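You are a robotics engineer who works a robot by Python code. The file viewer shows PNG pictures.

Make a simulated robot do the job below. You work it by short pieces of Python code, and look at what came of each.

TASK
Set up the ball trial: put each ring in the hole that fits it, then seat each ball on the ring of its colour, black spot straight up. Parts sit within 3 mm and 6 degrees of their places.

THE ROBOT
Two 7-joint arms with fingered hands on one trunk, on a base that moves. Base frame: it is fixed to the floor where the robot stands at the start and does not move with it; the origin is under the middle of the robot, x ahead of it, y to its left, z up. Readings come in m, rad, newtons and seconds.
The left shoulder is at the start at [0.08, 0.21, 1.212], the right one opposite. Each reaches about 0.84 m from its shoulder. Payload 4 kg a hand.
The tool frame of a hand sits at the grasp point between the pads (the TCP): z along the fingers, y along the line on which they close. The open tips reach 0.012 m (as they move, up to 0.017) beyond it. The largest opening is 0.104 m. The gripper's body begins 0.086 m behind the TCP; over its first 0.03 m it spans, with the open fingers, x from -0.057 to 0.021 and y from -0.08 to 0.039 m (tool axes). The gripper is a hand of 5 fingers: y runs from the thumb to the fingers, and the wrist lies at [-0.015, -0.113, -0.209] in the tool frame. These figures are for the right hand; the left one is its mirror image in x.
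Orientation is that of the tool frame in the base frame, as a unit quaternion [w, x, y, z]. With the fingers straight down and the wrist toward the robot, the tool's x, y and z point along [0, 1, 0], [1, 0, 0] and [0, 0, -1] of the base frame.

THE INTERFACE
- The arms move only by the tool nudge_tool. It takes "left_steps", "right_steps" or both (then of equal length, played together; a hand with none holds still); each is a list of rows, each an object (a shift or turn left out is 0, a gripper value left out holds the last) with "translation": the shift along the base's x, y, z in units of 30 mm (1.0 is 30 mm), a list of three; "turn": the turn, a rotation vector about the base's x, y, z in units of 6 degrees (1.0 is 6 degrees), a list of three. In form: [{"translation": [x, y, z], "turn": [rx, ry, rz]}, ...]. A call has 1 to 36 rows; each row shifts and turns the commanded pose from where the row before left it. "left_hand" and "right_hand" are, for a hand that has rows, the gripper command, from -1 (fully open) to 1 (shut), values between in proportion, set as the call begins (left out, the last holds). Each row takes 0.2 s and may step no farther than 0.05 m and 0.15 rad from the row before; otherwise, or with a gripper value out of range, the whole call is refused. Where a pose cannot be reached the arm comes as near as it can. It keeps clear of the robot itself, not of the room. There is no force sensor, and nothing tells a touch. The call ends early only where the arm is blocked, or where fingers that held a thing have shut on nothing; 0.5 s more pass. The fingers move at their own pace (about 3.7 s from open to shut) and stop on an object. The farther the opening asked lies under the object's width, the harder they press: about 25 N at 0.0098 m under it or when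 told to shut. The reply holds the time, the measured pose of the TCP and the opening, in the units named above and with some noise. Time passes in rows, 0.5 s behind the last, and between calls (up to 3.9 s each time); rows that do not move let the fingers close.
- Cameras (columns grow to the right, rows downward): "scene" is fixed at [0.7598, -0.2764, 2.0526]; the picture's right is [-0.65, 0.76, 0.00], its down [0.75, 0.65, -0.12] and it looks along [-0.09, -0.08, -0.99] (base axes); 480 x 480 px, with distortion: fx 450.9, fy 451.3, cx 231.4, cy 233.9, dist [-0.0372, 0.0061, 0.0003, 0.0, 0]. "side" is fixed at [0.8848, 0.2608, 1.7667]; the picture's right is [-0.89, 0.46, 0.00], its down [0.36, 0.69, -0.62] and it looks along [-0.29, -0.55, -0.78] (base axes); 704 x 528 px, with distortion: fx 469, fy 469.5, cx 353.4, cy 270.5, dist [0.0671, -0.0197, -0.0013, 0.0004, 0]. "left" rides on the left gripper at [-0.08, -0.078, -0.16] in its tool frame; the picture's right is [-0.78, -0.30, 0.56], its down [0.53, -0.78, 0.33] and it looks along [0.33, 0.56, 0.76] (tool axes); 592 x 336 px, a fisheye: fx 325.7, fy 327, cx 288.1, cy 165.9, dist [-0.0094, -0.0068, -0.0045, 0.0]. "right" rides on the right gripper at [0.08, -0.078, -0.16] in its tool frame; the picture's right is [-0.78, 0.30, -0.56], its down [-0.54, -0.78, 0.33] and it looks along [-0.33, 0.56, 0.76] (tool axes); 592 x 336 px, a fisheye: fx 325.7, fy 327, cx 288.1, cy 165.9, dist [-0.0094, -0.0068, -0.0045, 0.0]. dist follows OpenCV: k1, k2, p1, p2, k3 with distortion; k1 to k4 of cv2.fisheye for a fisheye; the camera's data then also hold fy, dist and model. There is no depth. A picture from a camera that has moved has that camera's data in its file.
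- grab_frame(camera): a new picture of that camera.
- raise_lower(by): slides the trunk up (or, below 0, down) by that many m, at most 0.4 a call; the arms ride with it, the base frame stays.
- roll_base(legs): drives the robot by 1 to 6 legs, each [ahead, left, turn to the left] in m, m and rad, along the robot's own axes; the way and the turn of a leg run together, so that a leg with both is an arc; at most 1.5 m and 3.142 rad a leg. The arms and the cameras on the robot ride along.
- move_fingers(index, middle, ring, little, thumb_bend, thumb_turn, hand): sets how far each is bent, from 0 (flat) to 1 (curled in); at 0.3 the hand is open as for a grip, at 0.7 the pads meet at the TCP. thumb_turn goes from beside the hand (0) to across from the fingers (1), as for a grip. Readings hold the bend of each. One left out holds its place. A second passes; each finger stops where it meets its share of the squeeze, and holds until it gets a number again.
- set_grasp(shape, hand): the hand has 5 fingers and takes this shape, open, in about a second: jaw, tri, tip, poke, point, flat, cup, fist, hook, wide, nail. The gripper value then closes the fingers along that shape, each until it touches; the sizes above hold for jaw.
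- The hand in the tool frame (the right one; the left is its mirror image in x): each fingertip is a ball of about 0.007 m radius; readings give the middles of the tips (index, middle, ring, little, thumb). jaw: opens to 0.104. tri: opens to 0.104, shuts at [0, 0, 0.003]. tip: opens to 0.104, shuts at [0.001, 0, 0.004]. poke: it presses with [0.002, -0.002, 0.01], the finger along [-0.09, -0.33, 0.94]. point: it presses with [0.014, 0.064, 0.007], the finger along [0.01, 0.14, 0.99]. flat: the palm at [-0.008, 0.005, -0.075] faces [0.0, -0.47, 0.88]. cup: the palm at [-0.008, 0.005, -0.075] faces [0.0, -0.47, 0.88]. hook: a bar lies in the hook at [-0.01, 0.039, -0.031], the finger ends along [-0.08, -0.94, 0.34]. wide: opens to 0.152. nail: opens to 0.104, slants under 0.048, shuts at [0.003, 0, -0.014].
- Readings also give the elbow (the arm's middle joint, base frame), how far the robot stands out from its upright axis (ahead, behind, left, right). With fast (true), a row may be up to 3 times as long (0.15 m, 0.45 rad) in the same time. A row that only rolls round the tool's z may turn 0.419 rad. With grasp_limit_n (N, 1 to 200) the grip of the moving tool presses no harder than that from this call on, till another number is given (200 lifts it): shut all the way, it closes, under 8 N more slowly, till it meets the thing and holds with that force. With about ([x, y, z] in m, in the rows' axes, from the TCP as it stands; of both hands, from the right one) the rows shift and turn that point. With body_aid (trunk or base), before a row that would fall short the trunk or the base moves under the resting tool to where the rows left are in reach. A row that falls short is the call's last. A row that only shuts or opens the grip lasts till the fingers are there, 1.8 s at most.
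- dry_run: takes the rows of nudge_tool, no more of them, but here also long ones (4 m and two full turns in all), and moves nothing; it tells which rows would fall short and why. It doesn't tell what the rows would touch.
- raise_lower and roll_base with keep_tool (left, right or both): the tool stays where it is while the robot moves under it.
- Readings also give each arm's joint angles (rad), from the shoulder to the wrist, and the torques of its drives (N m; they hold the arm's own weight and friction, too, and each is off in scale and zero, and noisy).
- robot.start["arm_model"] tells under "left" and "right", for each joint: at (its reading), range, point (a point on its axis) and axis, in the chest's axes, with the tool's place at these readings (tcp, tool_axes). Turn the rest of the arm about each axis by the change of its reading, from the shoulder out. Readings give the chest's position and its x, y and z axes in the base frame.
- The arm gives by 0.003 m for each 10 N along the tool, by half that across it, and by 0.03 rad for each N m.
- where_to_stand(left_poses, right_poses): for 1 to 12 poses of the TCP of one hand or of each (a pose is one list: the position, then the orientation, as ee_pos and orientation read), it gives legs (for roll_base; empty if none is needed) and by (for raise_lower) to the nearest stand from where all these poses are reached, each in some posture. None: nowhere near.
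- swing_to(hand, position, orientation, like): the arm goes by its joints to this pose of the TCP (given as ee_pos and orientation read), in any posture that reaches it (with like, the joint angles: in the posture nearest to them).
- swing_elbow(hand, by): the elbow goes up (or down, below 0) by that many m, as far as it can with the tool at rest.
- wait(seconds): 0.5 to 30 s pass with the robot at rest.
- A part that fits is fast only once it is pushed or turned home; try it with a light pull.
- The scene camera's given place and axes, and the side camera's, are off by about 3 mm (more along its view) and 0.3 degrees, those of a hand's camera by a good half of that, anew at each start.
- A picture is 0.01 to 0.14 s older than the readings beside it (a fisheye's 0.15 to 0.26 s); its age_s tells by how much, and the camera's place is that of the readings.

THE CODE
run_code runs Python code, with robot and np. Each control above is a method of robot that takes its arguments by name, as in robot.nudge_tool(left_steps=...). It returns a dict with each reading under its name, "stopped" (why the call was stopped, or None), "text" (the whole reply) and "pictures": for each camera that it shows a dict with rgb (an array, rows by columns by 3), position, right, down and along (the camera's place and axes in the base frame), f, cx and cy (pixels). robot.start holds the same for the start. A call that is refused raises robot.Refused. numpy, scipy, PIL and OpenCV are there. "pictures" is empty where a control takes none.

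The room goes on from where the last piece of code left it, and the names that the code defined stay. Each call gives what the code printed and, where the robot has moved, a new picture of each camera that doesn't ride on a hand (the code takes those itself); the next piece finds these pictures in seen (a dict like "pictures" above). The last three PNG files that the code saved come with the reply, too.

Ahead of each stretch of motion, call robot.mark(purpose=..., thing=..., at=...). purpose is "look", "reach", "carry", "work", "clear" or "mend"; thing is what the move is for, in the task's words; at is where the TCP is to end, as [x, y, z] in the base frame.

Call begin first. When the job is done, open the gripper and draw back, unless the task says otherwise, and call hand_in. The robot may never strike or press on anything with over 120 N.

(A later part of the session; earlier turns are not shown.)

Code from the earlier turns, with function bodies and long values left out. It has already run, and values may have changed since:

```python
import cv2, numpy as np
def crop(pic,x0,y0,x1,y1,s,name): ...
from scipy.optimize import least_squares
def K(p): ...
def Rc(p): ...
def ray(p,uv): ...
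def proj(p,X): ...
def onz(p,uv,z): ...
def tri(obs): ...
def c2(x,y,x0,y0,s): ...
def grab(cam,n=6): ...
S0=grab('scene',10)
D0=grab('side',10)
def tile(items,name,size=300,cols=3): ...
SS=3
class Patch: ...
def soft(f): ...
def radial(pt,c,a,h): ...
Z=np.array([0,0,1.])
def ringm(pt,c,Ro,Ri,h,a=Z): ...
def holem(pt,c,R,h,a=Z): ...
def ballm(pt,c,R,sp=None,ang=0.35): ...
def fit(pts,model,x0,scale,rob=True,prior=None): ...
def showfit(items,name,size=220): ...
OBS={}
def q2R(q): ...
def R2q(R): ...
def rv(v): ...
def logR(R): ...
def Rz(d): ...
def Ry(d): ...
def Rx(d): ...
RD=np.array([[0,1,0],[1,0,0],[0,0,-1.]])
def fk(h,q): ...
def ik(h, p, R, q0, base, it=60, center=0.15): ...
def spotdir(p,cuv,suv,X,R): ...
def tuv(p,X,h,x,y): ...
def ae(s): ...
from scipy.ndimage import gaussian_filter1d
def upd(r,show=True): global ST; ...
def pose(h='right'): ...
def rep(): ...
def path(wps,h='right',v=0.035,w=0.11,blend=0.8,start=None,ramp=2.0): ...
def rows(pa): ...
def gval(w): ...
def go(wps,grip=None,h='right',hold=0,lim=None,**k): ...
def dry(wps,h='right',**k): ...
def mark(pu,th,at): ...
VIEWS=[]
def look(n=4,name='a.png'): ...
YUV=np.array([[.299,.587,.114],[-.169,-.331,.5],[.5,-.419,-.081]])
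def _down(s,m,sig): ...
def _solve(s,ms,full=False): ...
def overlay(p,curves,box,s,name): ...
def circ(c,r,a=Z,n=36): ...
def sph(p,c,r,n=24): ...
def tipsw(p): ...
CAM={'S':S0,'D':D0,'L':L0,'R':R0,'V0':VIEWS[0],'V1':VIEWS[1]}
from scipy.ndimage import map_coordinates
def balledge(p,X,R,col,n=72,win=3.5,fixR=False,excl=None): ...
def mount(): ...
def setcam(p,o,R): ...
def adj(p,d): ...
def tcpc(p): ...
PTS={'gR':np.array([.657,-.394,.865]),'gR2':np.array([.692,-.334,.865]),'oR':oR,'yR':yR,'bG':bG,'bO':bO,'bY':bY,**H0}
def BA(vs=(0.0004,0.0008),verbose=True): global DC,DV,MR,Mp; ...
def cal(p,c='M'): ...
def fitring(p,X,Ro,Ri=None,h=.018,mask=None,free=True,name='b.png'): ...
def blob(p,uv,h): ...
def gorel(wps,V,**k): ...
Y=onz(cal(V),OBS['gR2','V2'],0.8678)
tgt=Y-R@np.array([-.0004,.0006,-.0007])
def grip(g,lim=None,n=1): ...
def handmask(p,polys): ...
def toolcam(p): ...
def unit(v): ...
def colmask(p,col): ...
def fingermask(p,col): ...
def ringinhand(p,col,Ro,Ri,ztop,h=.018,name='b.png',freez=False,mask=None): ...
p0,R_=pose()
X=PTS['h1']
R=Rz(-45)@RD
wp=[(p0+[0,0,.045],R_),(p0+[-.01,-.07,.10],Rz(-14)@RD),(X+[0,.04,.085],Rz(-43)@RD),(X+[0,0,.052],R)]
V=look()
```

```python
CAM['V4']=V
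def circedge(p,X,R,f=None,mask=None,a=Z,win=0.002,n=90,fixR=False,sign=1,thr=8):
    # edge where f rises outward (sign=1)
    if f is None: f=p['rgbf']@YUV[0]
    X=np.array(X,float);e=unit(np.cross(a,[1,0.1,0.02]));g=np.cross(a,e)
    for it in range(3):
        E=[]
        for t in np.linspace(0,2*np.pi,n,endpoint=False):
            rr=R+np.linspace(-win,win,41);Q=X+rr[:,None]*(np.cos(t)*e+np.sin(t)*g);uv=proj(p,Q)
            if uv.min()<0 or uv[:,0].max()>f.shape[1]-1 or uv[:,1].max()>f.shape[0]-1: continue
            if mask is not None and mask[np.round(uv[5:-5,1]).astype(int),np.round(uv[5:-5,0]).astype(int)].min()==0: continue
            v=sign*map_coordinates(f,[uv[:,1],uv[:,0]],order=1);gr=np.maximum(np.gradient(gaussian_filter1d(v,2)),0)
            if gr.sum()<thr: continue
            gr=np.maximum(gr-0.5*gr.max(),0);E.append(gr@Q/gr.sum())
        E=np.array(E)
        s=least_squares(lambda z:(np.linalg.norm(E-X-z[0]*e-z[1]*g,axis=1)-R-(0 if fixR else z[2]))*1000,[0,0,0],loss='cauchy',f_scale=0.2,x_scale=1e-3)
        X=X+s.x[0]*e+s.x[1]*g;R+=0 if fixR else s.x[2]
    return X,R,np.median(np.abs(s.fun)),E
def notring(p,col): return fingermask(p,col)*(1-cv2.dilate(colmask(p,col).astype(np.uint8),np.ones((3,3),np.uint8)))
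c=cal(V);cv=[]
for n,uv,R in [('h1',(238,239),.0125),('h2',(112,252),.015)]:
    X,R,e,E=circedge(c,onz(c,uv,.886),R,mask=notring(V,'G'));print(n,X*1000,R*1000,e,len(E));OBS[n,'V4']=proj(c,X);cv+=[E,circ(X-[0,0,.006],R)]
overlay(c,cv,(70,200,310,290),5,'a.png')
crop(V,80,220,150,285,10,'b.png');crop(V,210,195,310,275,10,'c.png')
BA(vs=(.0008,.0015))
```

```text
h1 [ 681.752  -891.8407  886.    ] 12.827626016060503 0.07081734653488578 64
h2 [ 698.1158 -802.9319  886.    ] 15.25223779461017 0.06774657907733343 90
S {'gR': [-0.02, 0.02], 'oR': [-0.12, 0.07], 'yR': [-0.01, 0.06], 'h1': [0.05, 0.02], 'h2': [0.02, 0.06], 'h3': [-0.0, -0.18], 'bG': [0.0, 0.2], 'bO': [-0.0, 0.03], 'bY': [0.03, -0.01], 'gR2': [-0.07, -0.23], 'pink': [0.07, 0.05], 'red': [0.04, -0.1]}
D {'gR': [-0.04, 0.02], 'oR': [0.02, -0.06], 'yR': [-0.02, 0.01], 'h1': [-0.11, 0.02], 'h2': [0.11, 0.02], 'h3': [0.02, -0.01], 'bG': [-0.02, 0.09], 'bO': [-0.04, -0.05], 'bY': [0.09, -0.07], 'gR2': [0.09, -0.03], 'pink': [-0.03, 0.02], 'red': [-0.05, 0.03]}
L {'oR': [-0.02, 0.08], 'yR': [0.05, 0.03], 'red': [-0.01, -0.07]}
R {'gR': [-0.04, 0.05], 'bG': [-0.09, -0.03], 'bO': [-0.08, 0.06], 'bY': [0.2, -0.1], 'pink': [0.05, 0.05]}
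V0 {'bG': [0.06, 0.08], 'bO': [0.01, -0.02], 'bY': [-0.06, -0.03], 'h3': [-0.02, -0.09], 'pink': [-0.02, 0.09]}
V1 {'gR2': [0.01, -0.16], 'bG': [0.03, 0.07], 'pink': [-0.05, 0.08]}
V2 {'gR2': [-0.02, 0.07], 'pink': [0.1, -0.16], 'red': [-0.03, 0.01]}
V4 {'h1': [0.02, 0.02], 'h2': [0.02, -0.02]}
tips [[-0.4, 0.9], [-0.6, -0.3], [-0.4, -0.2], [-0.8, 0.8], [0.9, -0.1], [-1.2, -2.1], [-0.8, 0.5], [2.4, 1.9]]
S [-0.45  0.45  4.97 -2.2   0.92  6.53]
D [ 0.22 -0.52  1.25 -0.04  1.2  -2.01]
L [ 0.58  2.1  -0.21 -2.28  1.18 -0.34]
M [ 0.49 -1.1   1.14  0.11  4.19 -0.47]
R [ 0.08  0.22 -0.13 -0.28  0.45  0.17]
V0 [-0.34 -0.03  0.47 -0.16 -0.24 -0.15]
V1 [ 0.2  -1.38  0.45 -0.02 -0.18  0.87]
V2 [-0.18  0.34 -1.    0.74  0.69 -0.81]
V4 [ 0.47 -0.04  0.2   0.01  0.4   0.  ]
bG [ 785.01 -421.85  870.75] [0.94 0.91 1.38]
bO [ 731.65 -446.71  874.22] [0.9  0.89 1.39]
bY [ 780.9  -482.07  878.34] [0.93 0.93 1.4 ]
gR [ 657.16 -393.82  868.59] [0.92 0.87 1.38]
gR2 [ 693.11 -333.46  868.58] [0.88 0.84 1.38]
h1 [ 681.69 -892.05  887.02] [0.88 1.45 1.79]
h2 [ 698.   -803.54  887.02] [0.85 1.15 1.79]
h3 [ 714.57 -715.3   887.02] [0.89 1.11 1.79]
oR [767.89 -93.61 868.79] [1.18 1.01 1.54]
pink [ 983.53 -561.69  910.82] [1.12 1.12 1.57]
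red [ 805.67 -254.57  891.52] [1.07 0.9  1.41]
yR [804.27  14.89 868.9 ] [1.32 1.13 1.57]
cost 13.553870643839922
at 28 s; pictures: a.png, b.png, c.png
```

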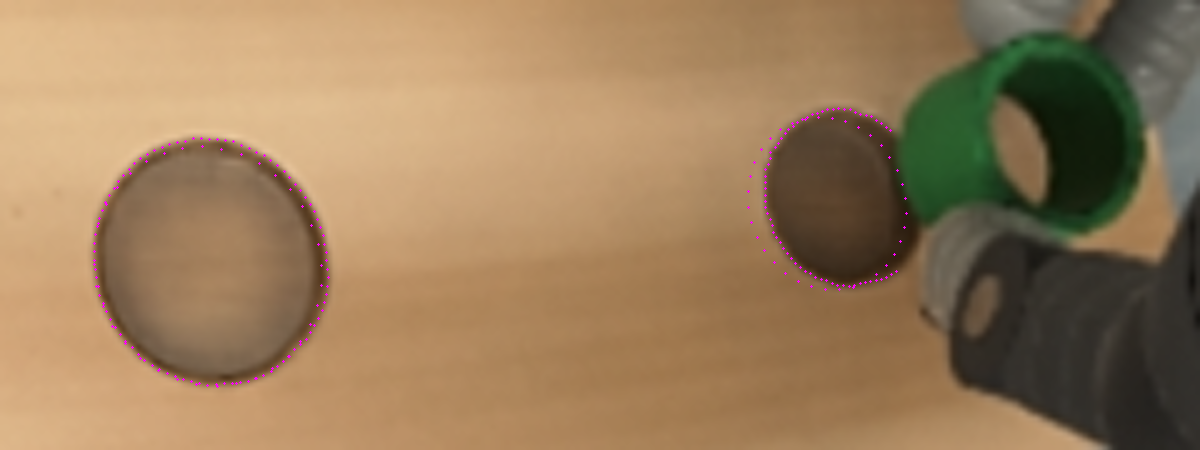

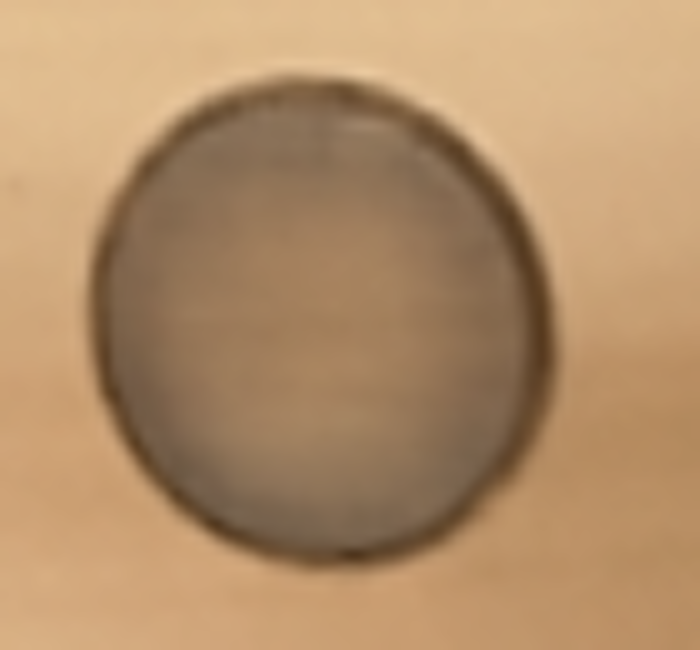

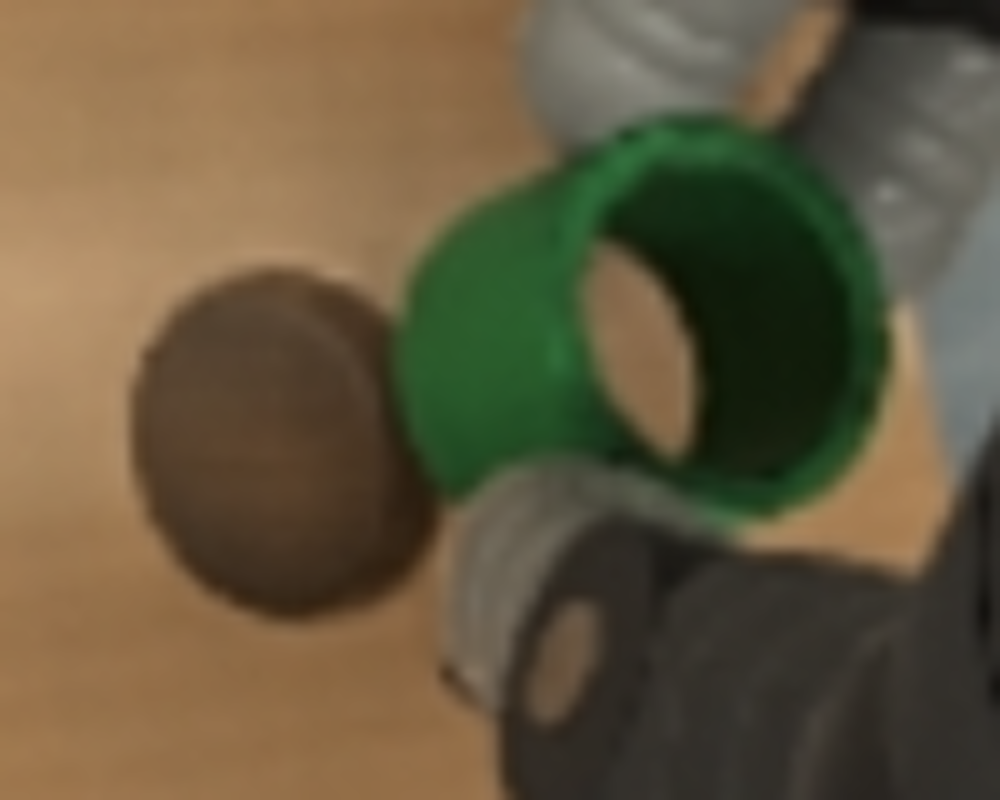

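```python
# block end face in the side picture: profile down the face plane
Dc=cal(D0,'D');Sc=cal(S0,'S');ux=unit(PTS['h3']-PTS['h1']);vx=np.cross(ux,Z)
def prof(p,f,A,dirv,ts,side,ws):
    return np.mean([map_coordinates(f,proj(p,A+w*side+ts[:,None]*dirv)[:,::-1].T,order=1) for w in ws],0)
def peak(ts,v):
    g=np.abs(np.gradient(v));g=np.maximum(g-.5*g.max(),0);return g@ts/g.sum()
ws=np.linspace(-.035,.035,30);ts=np.linspace(.045,.06,76)
for nm,p in [('S',Sc),('D',Dc),('V0',adj(CAM['V0'],DC['M']+DC['V0']))]:
    te=peak(ts,prof(p,p['rgbf']@YUV[0],PTS['h3'],ux,ts,vx,ws));print(nm,'end',te)
te=peak(ts,prof(Dc,Dc['rgbf']@YUV[0],PTS['h3'],ux,ts,vx,ws))
ts=np.linspace(.026,.048,45);ws=np.r_[np.linspace(-.04,-.02,12),np.linspace(.02,.04,12)]
for f in [Dc['rgbf']@YUV[0],Dc['rgbf']@YUV[2]]:
    v=prof(Dc,f,PTS['h3']+te*ux,-Z,ts,vx,ws);print('height',peak(ts,v))
def chan(p,col):
    w={'G':[-.55,1,-.45],'O':[1,-1.9,.9],'Y':[-.55,1,-.45]}[col]
    q=dict(p);f=p['rgbf']@np.array(w);q['rgbf']=np.repeat((100+f*1.5)[...,None],3,-1);return q
def ringinhand2(p,col,Ro,Ri,ztop,h=.018,name='b.png',holes=()):
    c=toolcam(p);m=fingermask(p,col);x_,R_=tcpc(p)
    pt=Patch(c,np.array([0,0,ztop+.009]),Ro+.009,m)
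    near=cv2.dilate(colmask(p,col).astype(np.uint8),np.ones((7,7),np.uint8));pt.wt*=near[pt.y0:pt.y1,pt.x0:pt.x1]
    ex=[soft(radial(pt,R_.T@(X-x_),R_.T@Z,.008)[0]-r) for X,r in holes]
    fm=np.zeros(p['rgb'].shape[:2],np.uint8);t=np.array(p['st']['right_fingertips'])
    for i in [0,1]: cv2.line(fm,tuple(map(int,proj(c,t[i])+.5)),tuple(map(int,proj(c,t[i]+[0,.015,-.03]))),1,23)
    ex.append(cv2.resize(fm[pt.y0:pt.y1,pt.x0:pt.x1].astype(float),None,fx=SS,fy=SS))
    def mod(pt,x):
        ms=ringm(pt,np.array([x[0],x[1],ztop]),x[4],x[5],h,unit([x[2],x[3],-1]));return ms+[(ms[0][0]*e,1) for e in ex]
    x,e=fit([pt],mod,[0,0,0,0,Ro,Ri],[.001,.001,.05,.05,.001,.001]);a=unit([x[2],x[3],-1]);top=np.array([x[0],x[1],ztop])
    print('in hand top',np.round(x[:2]*1000,2),'bottom',np.round((top-a*h)*1000,2),'tilt',np.round(np.degrees(x[2:4]),1),'R',np.round(x[4:]*1000,2),round(e,2))
    if name: showfit([(pt,mod(pt,x))],name,300)
    return top,a,top-a*h
zt=tcpc(VIEWS[3])[0][2]-0.8682;print(zt,tcpc(VIEWS[3])[0],tcpc(V)[0])
ringinhand2(VIEWS[3],'G',.0122,.0094,zt,name='a.png')
top,ax,bot=ringinhand2(V,'G',.0122,.0094,zt,holes=[(onz(cal(V),OBS['h1','V4'],.887),.0128)])
x_,R_=tcpc(V)
for z in [.886,.887,.888]: print(z,(onz(cal(V),OBS['h1','V4'],z)-(x_+R_@bot))*1000)
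```

```text
S end 0.05701010969734814
D end 0.057177278727774436
V0 end 0.057249358135769444
height 0.036695042747820955
height 0.03598895912834842
-0.0017959958195129522 [ 0.694  -0.3327  0.8664] [ 0.6804 -0.894   0.9357]
in hand top [-0.19  0.45] bottom [-0.1  -0.33 16.19] tilt [-0.3  2.5] R [11.96  9.41] 1.25
in hand top [-0.34  0.84] bottom [-0.67  0.72 16.2 ] tilt [1.1 0.4] R [12.08  9.42] 1.5
0.886 [  1.3826   3.0525 -33.4533]
0.887 [  1.3888   3.5722 -32.4533]
0.888 [  1.395    4.0918 -31.4533]
at 28 s; pictures: a.png, b.png
```

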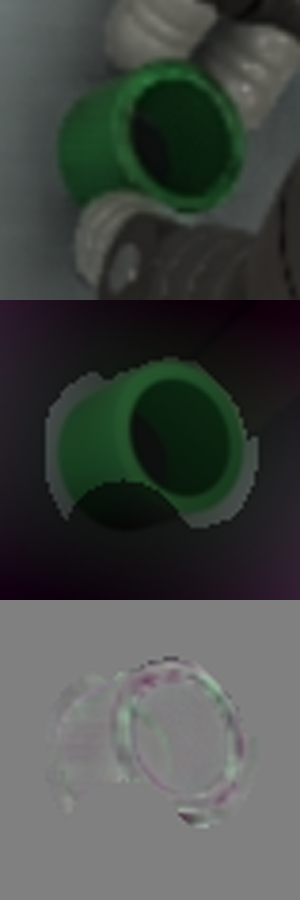

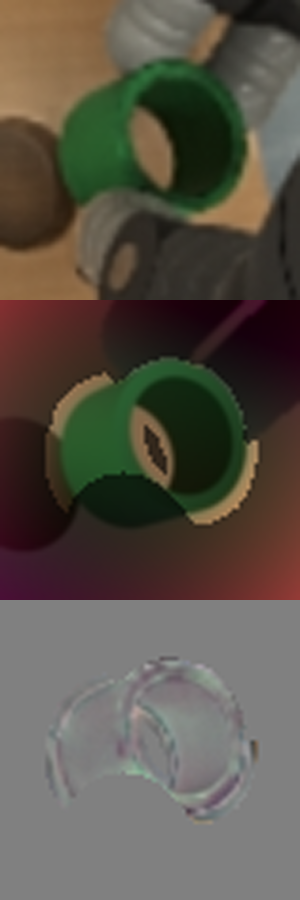

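```python
def shift(d,turn=None,**k):
    p,R=pose();return go([(p+np.array(d),R if turn is None else rv(turn)@R)],**k)
r=shift([.0014,.0035,-.0295],v=.012,ramp=1.5)
V=look();CAM['V5']=V;c=cal(V)
X2,R,e,E=circedge(c,PTS['h2'],.0152,mask=notring(V,'G'));print(X2*1000,R*1000,e);OBS['h2','V5']=proj(c,X2)
X1=X2+PTS['h1']-PTS['h2']
top,ax,bot=ringinhand2(V,'G',.0122,.0094,-.0012,holes=[(X1,.0128)])
x_,R_=tcpc(V);print(x_,(X1-(x_+R_@bot))*1000)
overlay(c,[circ(X1,.0127),circ(x_+R_@bot,.0122,n=90)],(225,195,315,270),10,'c.png')
```

```text
4 rows
t 28.8 stop None p [ 0.6817 -0.8912  0.9084] ypr [-45.23  -0.06  -0.15] w 0.0193
  q [ 1.682  1.038 -1.442  1.162  0.824 -0.852  0.347] tq [ 0.06 13.22  4.91  2.34 -0.26  0.79  0.12] elb [ 0.3207 -0.6845  1.1378] chest [ 0.2929 -0.2209  1.2918]
  bend [0.64, 0.65, 1.0, 1.0, 0.62, 1.0] tips [[9.5, 14.9, 3.2], [-9.3, 14.2, 3.1], [-24.2, -5.2, -65.9], [-36.9, -5.5, -71.1], [1.6, -16.9, 1.6]]
view 5 cam in tool [ 0.0806 -0.0789 -0.1596]
[ 698.0501 -803.4491  887.0231] 15.232674793043206 0.04525404449530947
in hand top [-0.84  1.06] bottom [-1.05  0.68 16.79] tilt [0.7 1.2] R [12.05  9.59] 1.52
[ 0.6816 -0.8899  0.9077] [ 0.4738 -0.8226 -3.9234]
at 29 s; pictures: scene, side, a.png, b.png, c.png
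```

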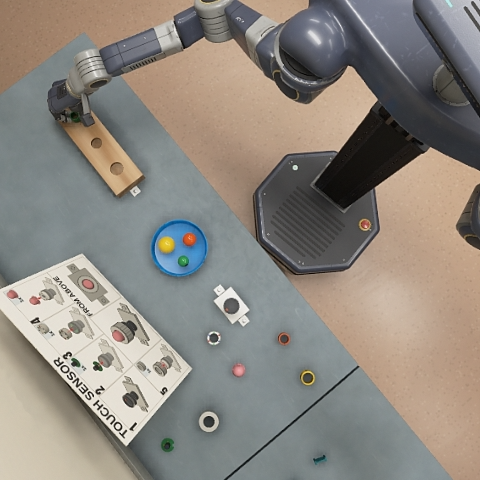

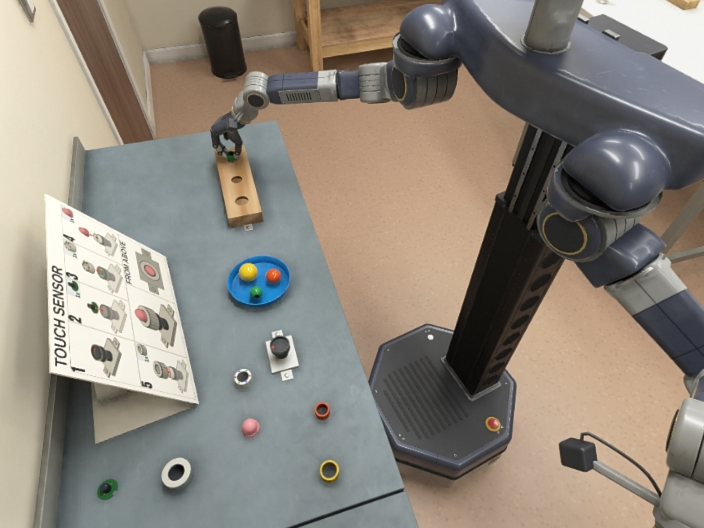

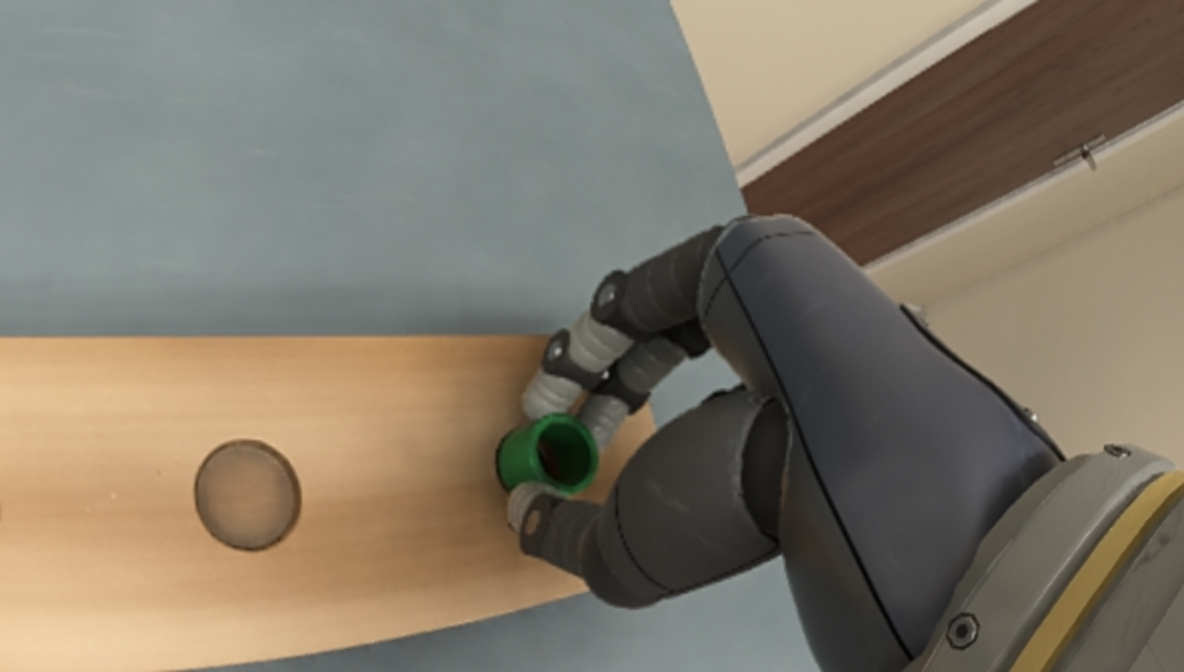

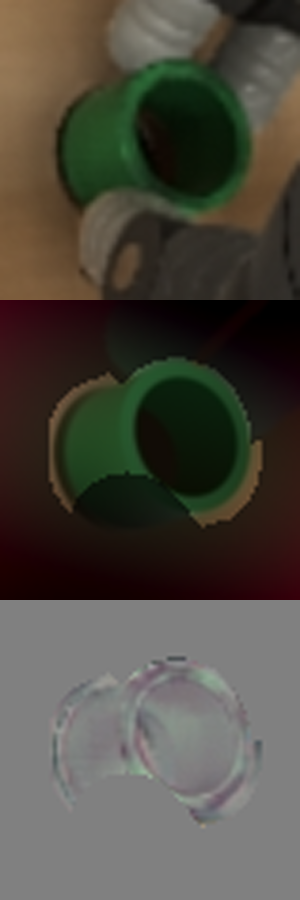

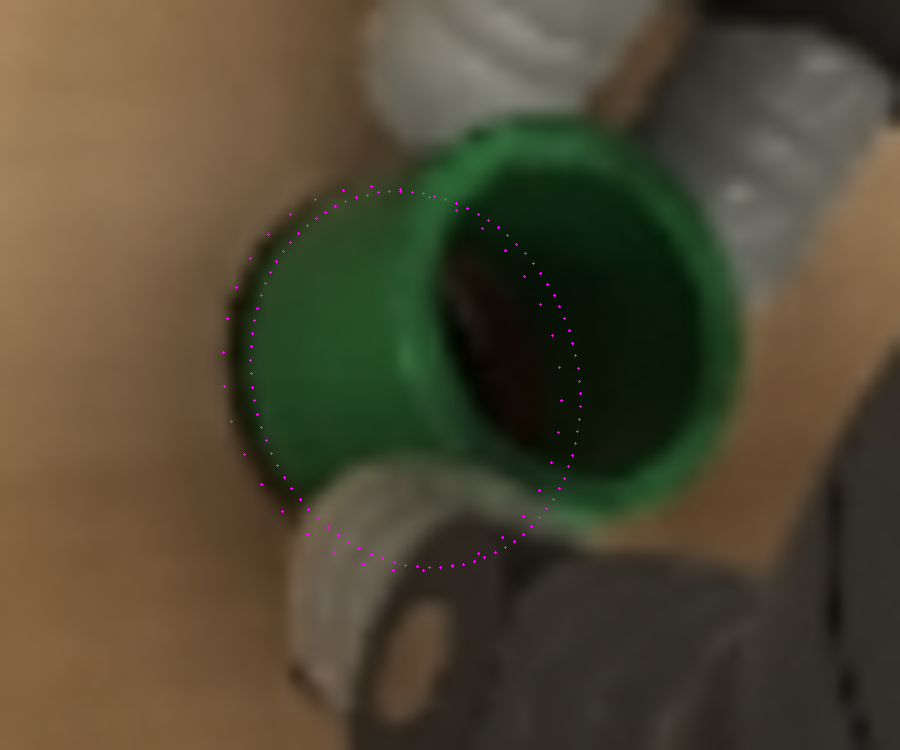

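```python
m=fingermask(V,'G')*(1-colmask(V,'G').astype(np.uint8))
mm=np.zeros_like(m);mm[213:246,240:257]=1
X1b,R,e,E=circedge(c,X1,.01275,mask=mm,fixR=True,win=.0012);print(X1b*1000,X1*1000,e,len(E))
print((X1b-(x_+R_@bot))*1000)
def planealign(pa,pb,z,c0,ur=(-.03,.14),vr=(-.047,.047),ma=None,mb=None):
    U,W=np.meshgrid(np.arange(*ur,.0005),np.arange(*vr,.0005));Q=(c0+U[...,None]*ux+W[...,None]*vx).reshape(-1,3);Q[:,2]=z
    def samp(p,f,Q): return map_coordinates(f,proj(p,Q)[:,::-1].T,order=1).reshape(U.shape)
    fa=np.log(pa['rgbf']@YUV[0]+10);fb=np.log(pb['rgbf']@YUV[0]+10)
    hp=lambda a:cv2.GaussianBlur(a,(0,0),1.5)-cv2.GaussianBlur(a,(0,0),4)
    w=cv2.erode(((samp(pa,ma.astype(float),Q)>.99)&(samp(pb,mb.astype(float),Q)>.99)).astype(np.uint8),np.ones((21,21),np.uint8))>0
    A=hp(samp(pa,fa,Q))
    s=least_squares(lambda d:(hp(samp(pb,fb,Q+(d-10)*.001))-A)[w],[10,10,10.],diff_step=.005,loss='soft_l1',f_scale=.01)
    return (s.x-10)*.001
mk=np.zeros((336,592),np.uint8);mk[:,:218]=1
d=planealign(cal(VIEWS[4]),c,.887,PTS['h1'],ma=mk,mb=mk);print(d*1000)
for z in [.886,.887]:print((onz(cal(VIEWS[4]),OBS['h1','V4'],z)+d-(x_+R_@bot))*1000)
```

```text
[ 681.8258 -892.0947  887.0235] [ 681.7465 -891.9625  887.0235] 0.12933118822475165 27
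[ 0.5531 -0.9547 -3.9234]
[-0.0915 -0.332   0.7015]
[ 0.4612 -1.1207 -4.2454]
[ 0.4675 -0.6011 -3.2454]
at 29 s; pictures: none, as the robot has not moved
```

```python
def steps(L,**k):
    return upd(robot.nudge_tool(right_steps=[dict(translation=(np.array(d)/30).tolist()) for d in L],**k))
r=steps([[.5,-.85,-1.5],[0,0,-1.5],[0,0,-1.7],[0,0,-2]])
V=look(name=None);c=cal(V)
X2,R,e,E=circedge(c,PTS['h2'],.0152,mask=notring(V,'G'));print(X2*1000,R*1000,e)
X1=X2+PTS['h1']-PTS['h2']
x_,R_=tcpc(V);print(x_,(X1-(x_+R_@bot))*1000)
overlay(c,[circ(X1,.0127),circ(x_+R_@top,.0122,n=60)],(225,195,315,270),10,'c.png')
```

```text
t 30.0 stop None p [ 0.6825 -0.8907  0.9029] ypr [-45.23  -0.17  -0.19] w 0.0194
  q [ 1.677  1.045 -1.464  1.15   0.831 -0.829  0.36 ] tq [ 0.14 11.92  3.74  2.97  0.19  0.47  0.15] elb [ 0.3258 -0.6851  1.1388] chest [ 0.2908 -0.2198  1.2915]
  bend [0.65, 0.65, 1.0, 1.0, 0.62, 1.0] tips [[9.5, 14.9, 3.2], [-9.0, 13.5, 3.0], [-24.2, -5.2, -65.9], [-36.9, -5.5, -71.1], [1.6, -16.9, 1.6]]
view 6 cam in tool [ 0.079  -0.077  -0.1603]
[ 698.6248 -805.6546  887.0231] 15.282229040295077 0.05519415744483121
[ 0.6828 -0.8921  0.9031] [-0.2315 -0.7529  0.7115]
at 30 s; pictures: scene, side, c.png
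```

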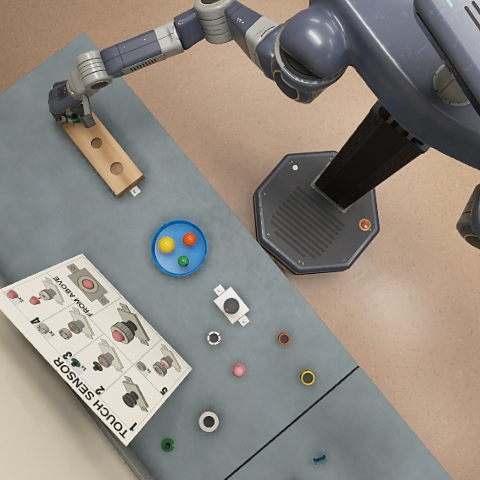

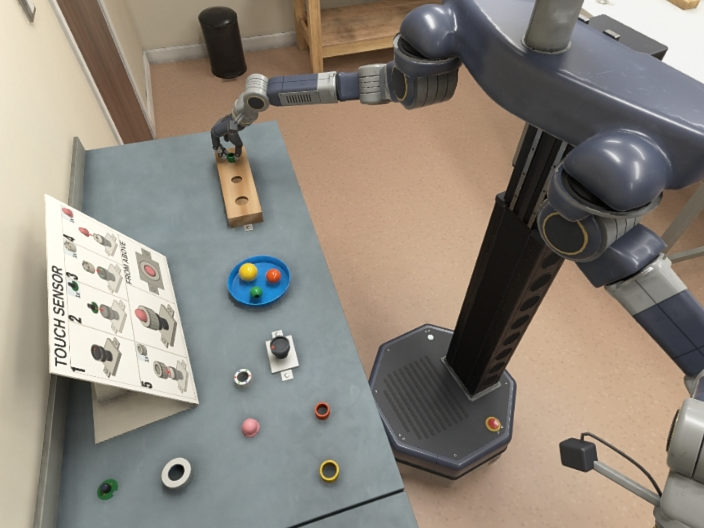

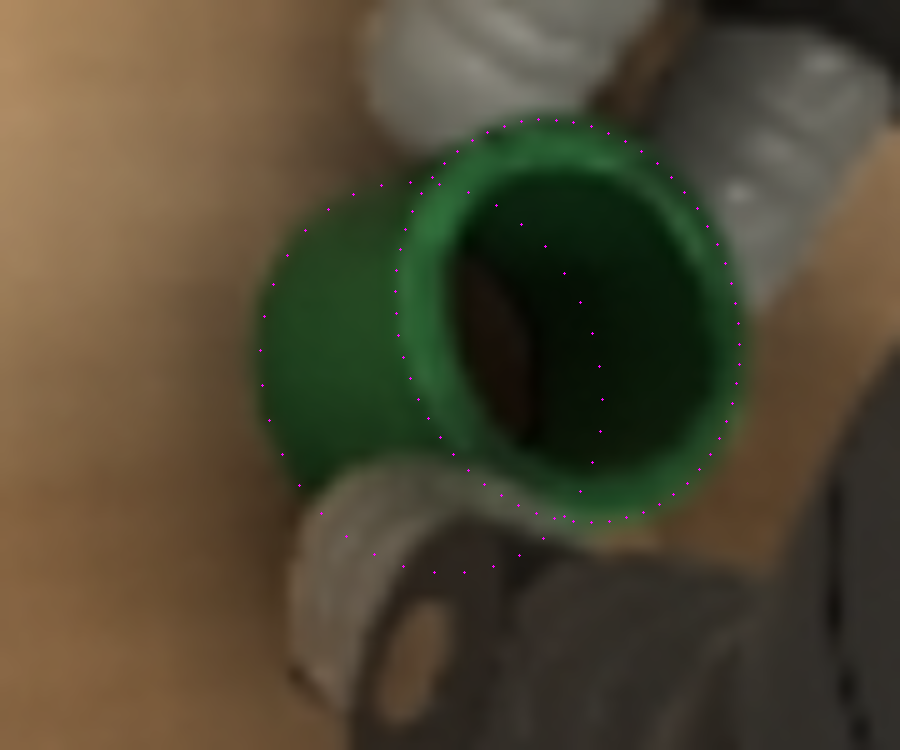

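```python
d=planealign(cal(VIEWS[4]),c,.887,PTS['h1'],ma=mk,mb=mk);print(d*1000)
H=onz(cal(VIEWS[4]),OBS['h1','V4'],.887)+d
print((H-(x_+R_@bot))*1000)
zt=(R_.T@(H-x_))[2]-.018
top,ax,bot=ringinhand2(V,'G',.0122,.0094,zt)
print((H-(x_+R_@bot))*1000)
overlay(c,[circ(H,.0127),circ(x_+R_@top,.0122,n=60)],(225,195,315,270),10,'c.png')
```

```text
[ 0.4529 -2.4461  1.5259]
[-0.2682 -0.44    2.2139]
in hand top [-0.11  0.08] bottom [-0.08 -0.04 14.58] tilt [-0.1  0.4] R [12.11  9.28] 1.48
[-0.4449 -1.6463  0.0056]
at 30 s; pictures: b.png, c.png
```

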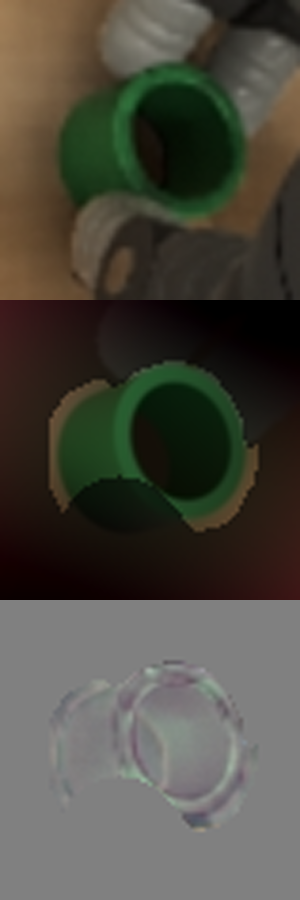

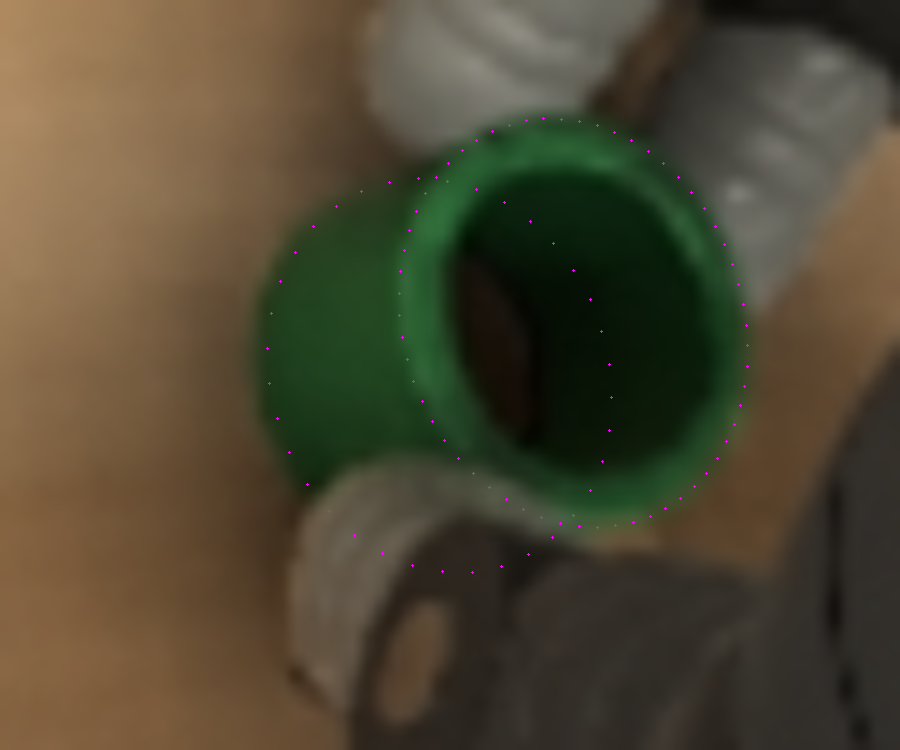

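```python
r=steps([[-.1,-.4,1.2],[-.35,-1.25,0],[0,0,-1.2],[0,0,-1.8]])
V=look(name=None);c=cal(V);x_,R_=tcpc(V)
d=planealign(cal(VIEWS[4]),c,.887,PTS['h1'],ma=mk,mb=mk);print(d*1000)
H=onz(cal(VIEWS[4]),OBS['h1','V4'],.887)+d
print(x_,(H-(x_+R_@bot))*1000)
overlay(c,[circ(H,.0127),circ(x_+R_@top,.0122,n=60)],(225,195,315,270),10,'c.png')
```

```text
t 30.9 stop None p [ 0.6835 -0.8924  0.9039] ypr [-45.23  -0.06  -0.15] w 0.0192
  q [ 1.674  1.045 -1.461  1.14   0.838 -0.826  0.349] tq [-0.15 11.63  3.64  1.88 -0.15  0.45  0.  ] elb [ 0.3244 -0.6864  1.141 ] chest [ 0.2908 -0.2194  1.2915]
  bend [0.65, 0.65, 1.0, 1.0, 0.62, 1.0] tips [[9.5, 14.9, 3.2], [-9.0, 13.5, 3.0], [-24.2, -5.2, -65.9], [-36.9, -5.5, -71.1], [1.6, -16.9, 1.6]]
view 7 cam in tool [ 0.0784 -0.0791 -0.1583]
[-0.457  -1.8964  0.7186]
[ 0.6817 -0.8927  0.9021] [-0.262  -0.5205  0.204 ]
at 31 s; pictures: scene, side, c.png
```

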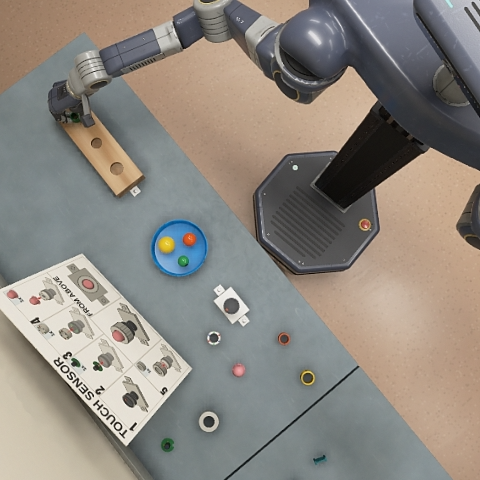

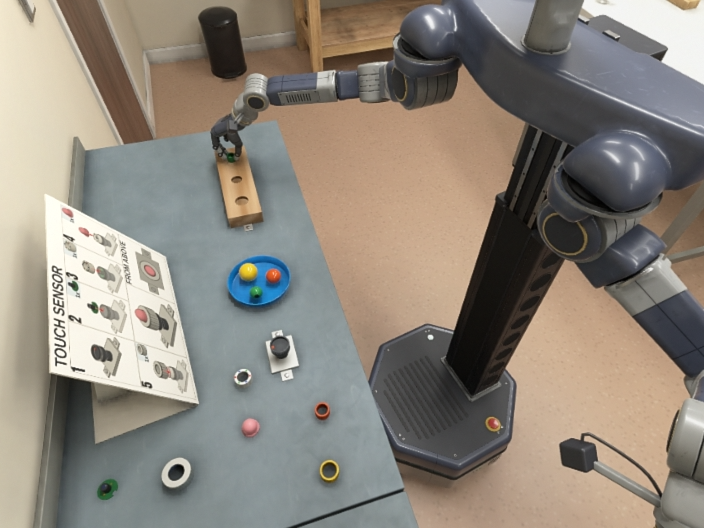

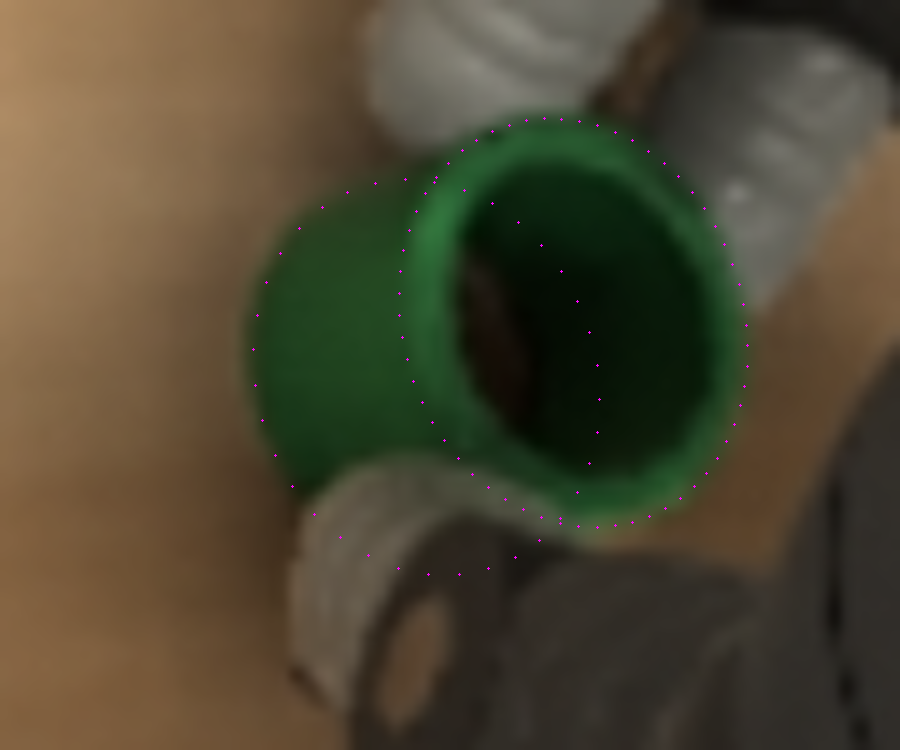

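```python
zt=(R_.T@(H-x_))[2]-.018
top,ax,bot=ringinhand2(V,'G',.0122,.0094,zt,name=None)
print((H-(x_+R_@bot))*1000)
mark('mend','green ring',PTS['h1']+[0,0,.011])
r=steps([[0,0,2.5],[-.2,-.6,2.0]])
V=look(name=None);c=cal(V);x_,R_=tcpc(V)
d=planealign(cal(VIEWS[4]),c,.887,PTS['h1'],ma=mk,mb=mk);print(d*1000)
H=onz(cal(VIEWS[4]),OBS['h1','V4'],.887)+d
top,ax,bot=ringinhand2(V,'G',.0122,.0094,zt,holes=[(H,.0127)])
print(x_,(H-(x_+R_@bot))*1000,R_@ax)
overlay(c,[circ(H,.0127),circ(x_+R_@top,.0122,R_@ax,n=60),circ(x_+R_@bot,.0122,R_@ax,n=120)],(225,195,315,270),10,'c.png')
```

```text
in hand top [-0.16  0.26] bottom [ 0.78 -0.34 14.34] tilt [-3.   1.9] R [12.12  9.44] 1.58
[-0.6635 -1.3348 -0.0308]
t 31.6 stop None p [ 0.6809 -0.8933  0.904 ] ypr [-45.23  -0.06  -0.15] w 0.0192
  q [ 1.677  1.047 -1.459  1.147  0.84  -0.833  0.349] tq [ 0.23 13.92  4.86  2.91 -0.25  0.68  0.14] elb [ 0.3236 -0.6855  1.1382] chest [ 0.2913 -0.2202  1.2914]
  bend [0.65, 0.65, 1.0, 1.0, 0.62, 1.0] tips [[9.5, 14.9, 3.2], [-9.0, 13.5, 3.0], [-24.2, -5.2, -65.9], [-36.9, -5.5, -71.1], [1.6, -16.9, 1.6]]
view 8 cam in tool [ 0.0818 -0.0783 -0.1615]
[0.2944 0.1088 3.7796]
in hand top [0.13 0.04] bottom [ 0.56 -0.01 14.37] tilt [-1.4  0.2] R [12.   9.3] 1.65
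[ 0.6824 -0.8917  0.9053] [-0.6418 -0.0141 -0.1296] [-0.0156 -0.0178  0.9997]
at 32 s; pictures: scene, side, b.png, c.png
```

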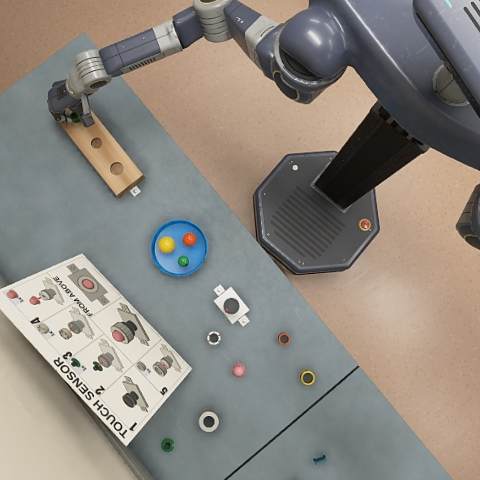

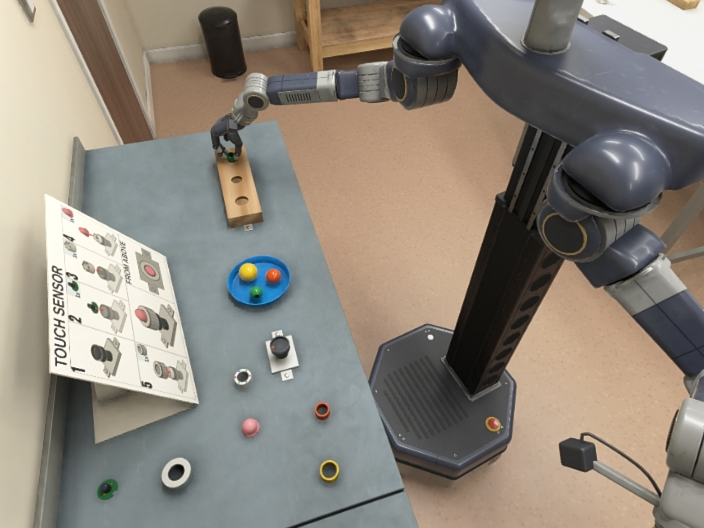

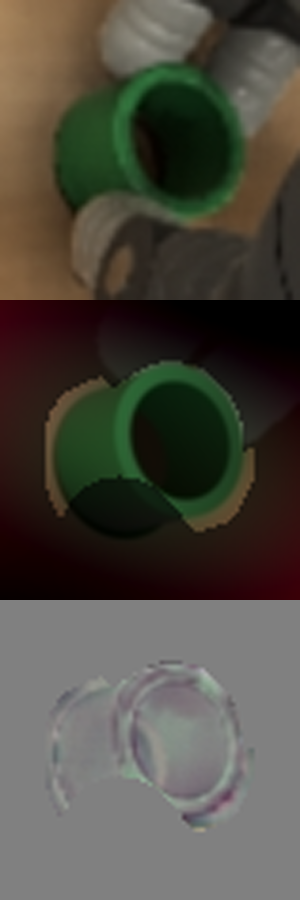

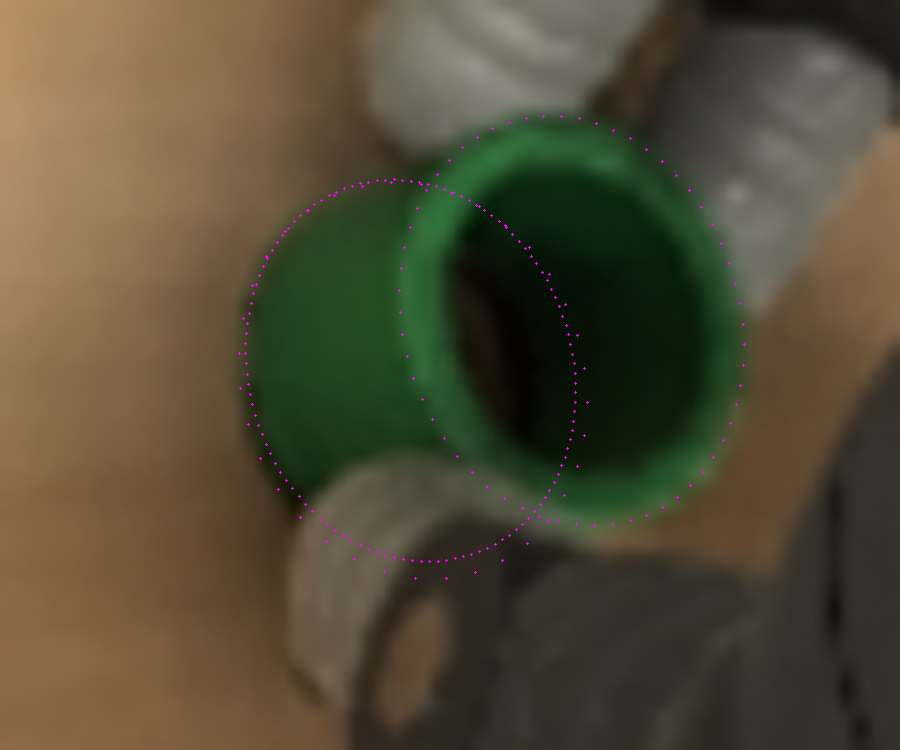

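```python
mark('carry','green ring',PTS['h1']+[0,0,.011])
r=steps([[-.5,-.1,0],[0,0,-1.5],[0,0,-1.5]])
V=look(name=None);c=cal(V);x_,R_=tcpc(V)
d=planealign(cal(VIEWS[4]),c,.887,PTS['h1'],ma=mk,mb=mk);print(d*1000)
H=onz(cal(VIEWS[4]),OBS['h1','V4'],.887)+d
print(x_,(H-(x_+R_@bot))*1000,(H-x_)*1000)
overlay(c,[circ(H,.0127),circ(x_+R_@top,.0122,R_@ax,n=60)],(225,195,315,270),10,'c.png')
```

```text
t 32.7 stop None p [ 0.6808 -0.8931  0.9017] ypr [-45.23  -0.06  -0.15] w 0.0192
  q [ 1.679  1.044 -1.459  1.141  0.836 -0.826  0.346] tq [ 0.88 13.29  4.74  2.65 -0.23  0.57  0.08] elb [ 0.3225 -0.6853  1.1368] chest [ 0.2945 -0.2205  1.2912]
  bend [0.65, 0.65, 1.0, 1.0, 0.62, 1.0] tips [[9.5, 14.9, 3.2], [-9.0, 13.5, 3.0], [-24.2, -5.2, -65.9], [-36.9, -5.5, -71.1], [1.6, -16.9, 1.6]]
view 9 cam in tool [ 0.0812 -0.0776 -0.1597]
[ 1.0578 -0.8155  1.4571]
[ 0.6822 -0.8926  0.9014] [0.2644 0.0445 1.4661] [  0.6526   0.4079 -12.9089]
at 33 s; pictures: scene, side, c.png
```

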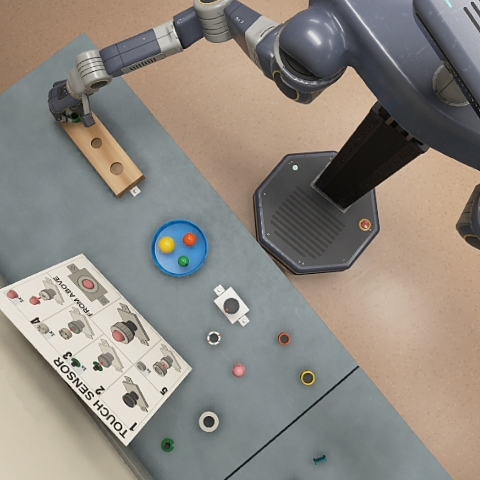

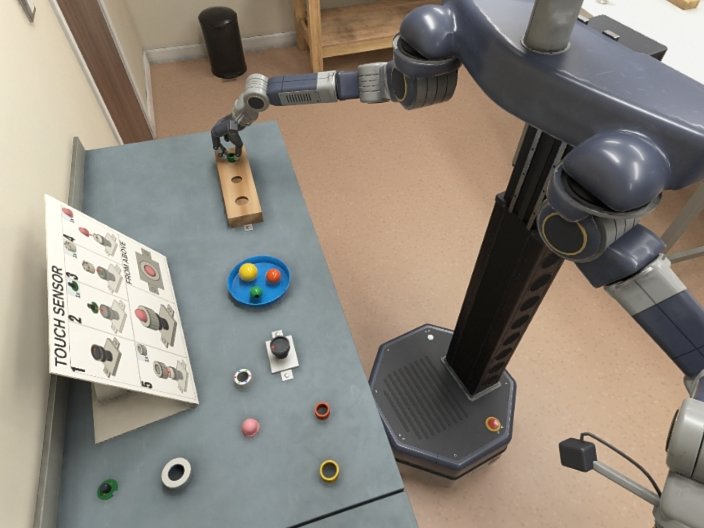

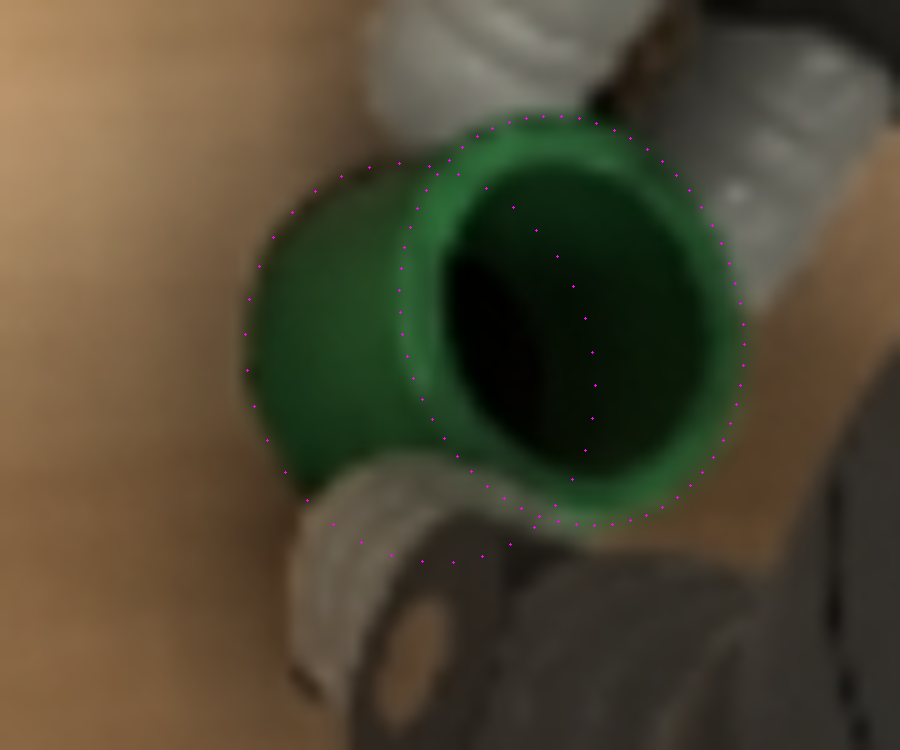

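```python
r=steps([[.1,0,-1.2],[0,0,-1.3]])
V=look(name=None);c=cal(V);x_,R_=tcpc(V)
d=planealign(cal(VIEWS[4]),c,.887,PTS['h1'],ma=mk,mb=mk);print(d*1000)
H=onz(cal(VIEWS[4]),OBS['h1','V4'],.887)+d
print(x_,(H-(x_+R_@bot))*1000,(H-x_)*1000)
overlay(c,[circ(H,.0127),circ(x_+R_@top,.0122,R_@ax,n=60)],(225,195,315,270),10,'c.png')
```

```text
t 33.4 stop None p [ 0.6816 -0.8923  0.9   ] ypr [-45.23  -0.06  -0.15] w 0.0193
  q [ 1.676  1.04  -1.459  1.136  0.834 -0.822  0.344] tq [ 0.64 12.73  4.36  2.99 -0.17  0.48  0.13] elb [ 0.3227 -0.6852  1.1362] chest [ 0.2944 -0.2203  1.2912]
  bend [0.64, 0.65, 1.0, 1.0, 0.62, 1.0] tips [[9.5, 14.9, 3.2], [-9.0, 14.9, 2.4], [-24.2, -5.2, -65.9], [-36.9, -5.5, -71.1], [0.6, -17.2, 1.7]]
view 10 cam in tool [ 0.079  -0.0769 -0.1591]
[ 0.571  -1.6106  0.8124]
[ 0.6819 -0.894   0.8991] [0.0724 0.6005 3.0879] [  0.4549   0.9596 -11.2874]
at 33 s; pictures: scene, side, c.png
```

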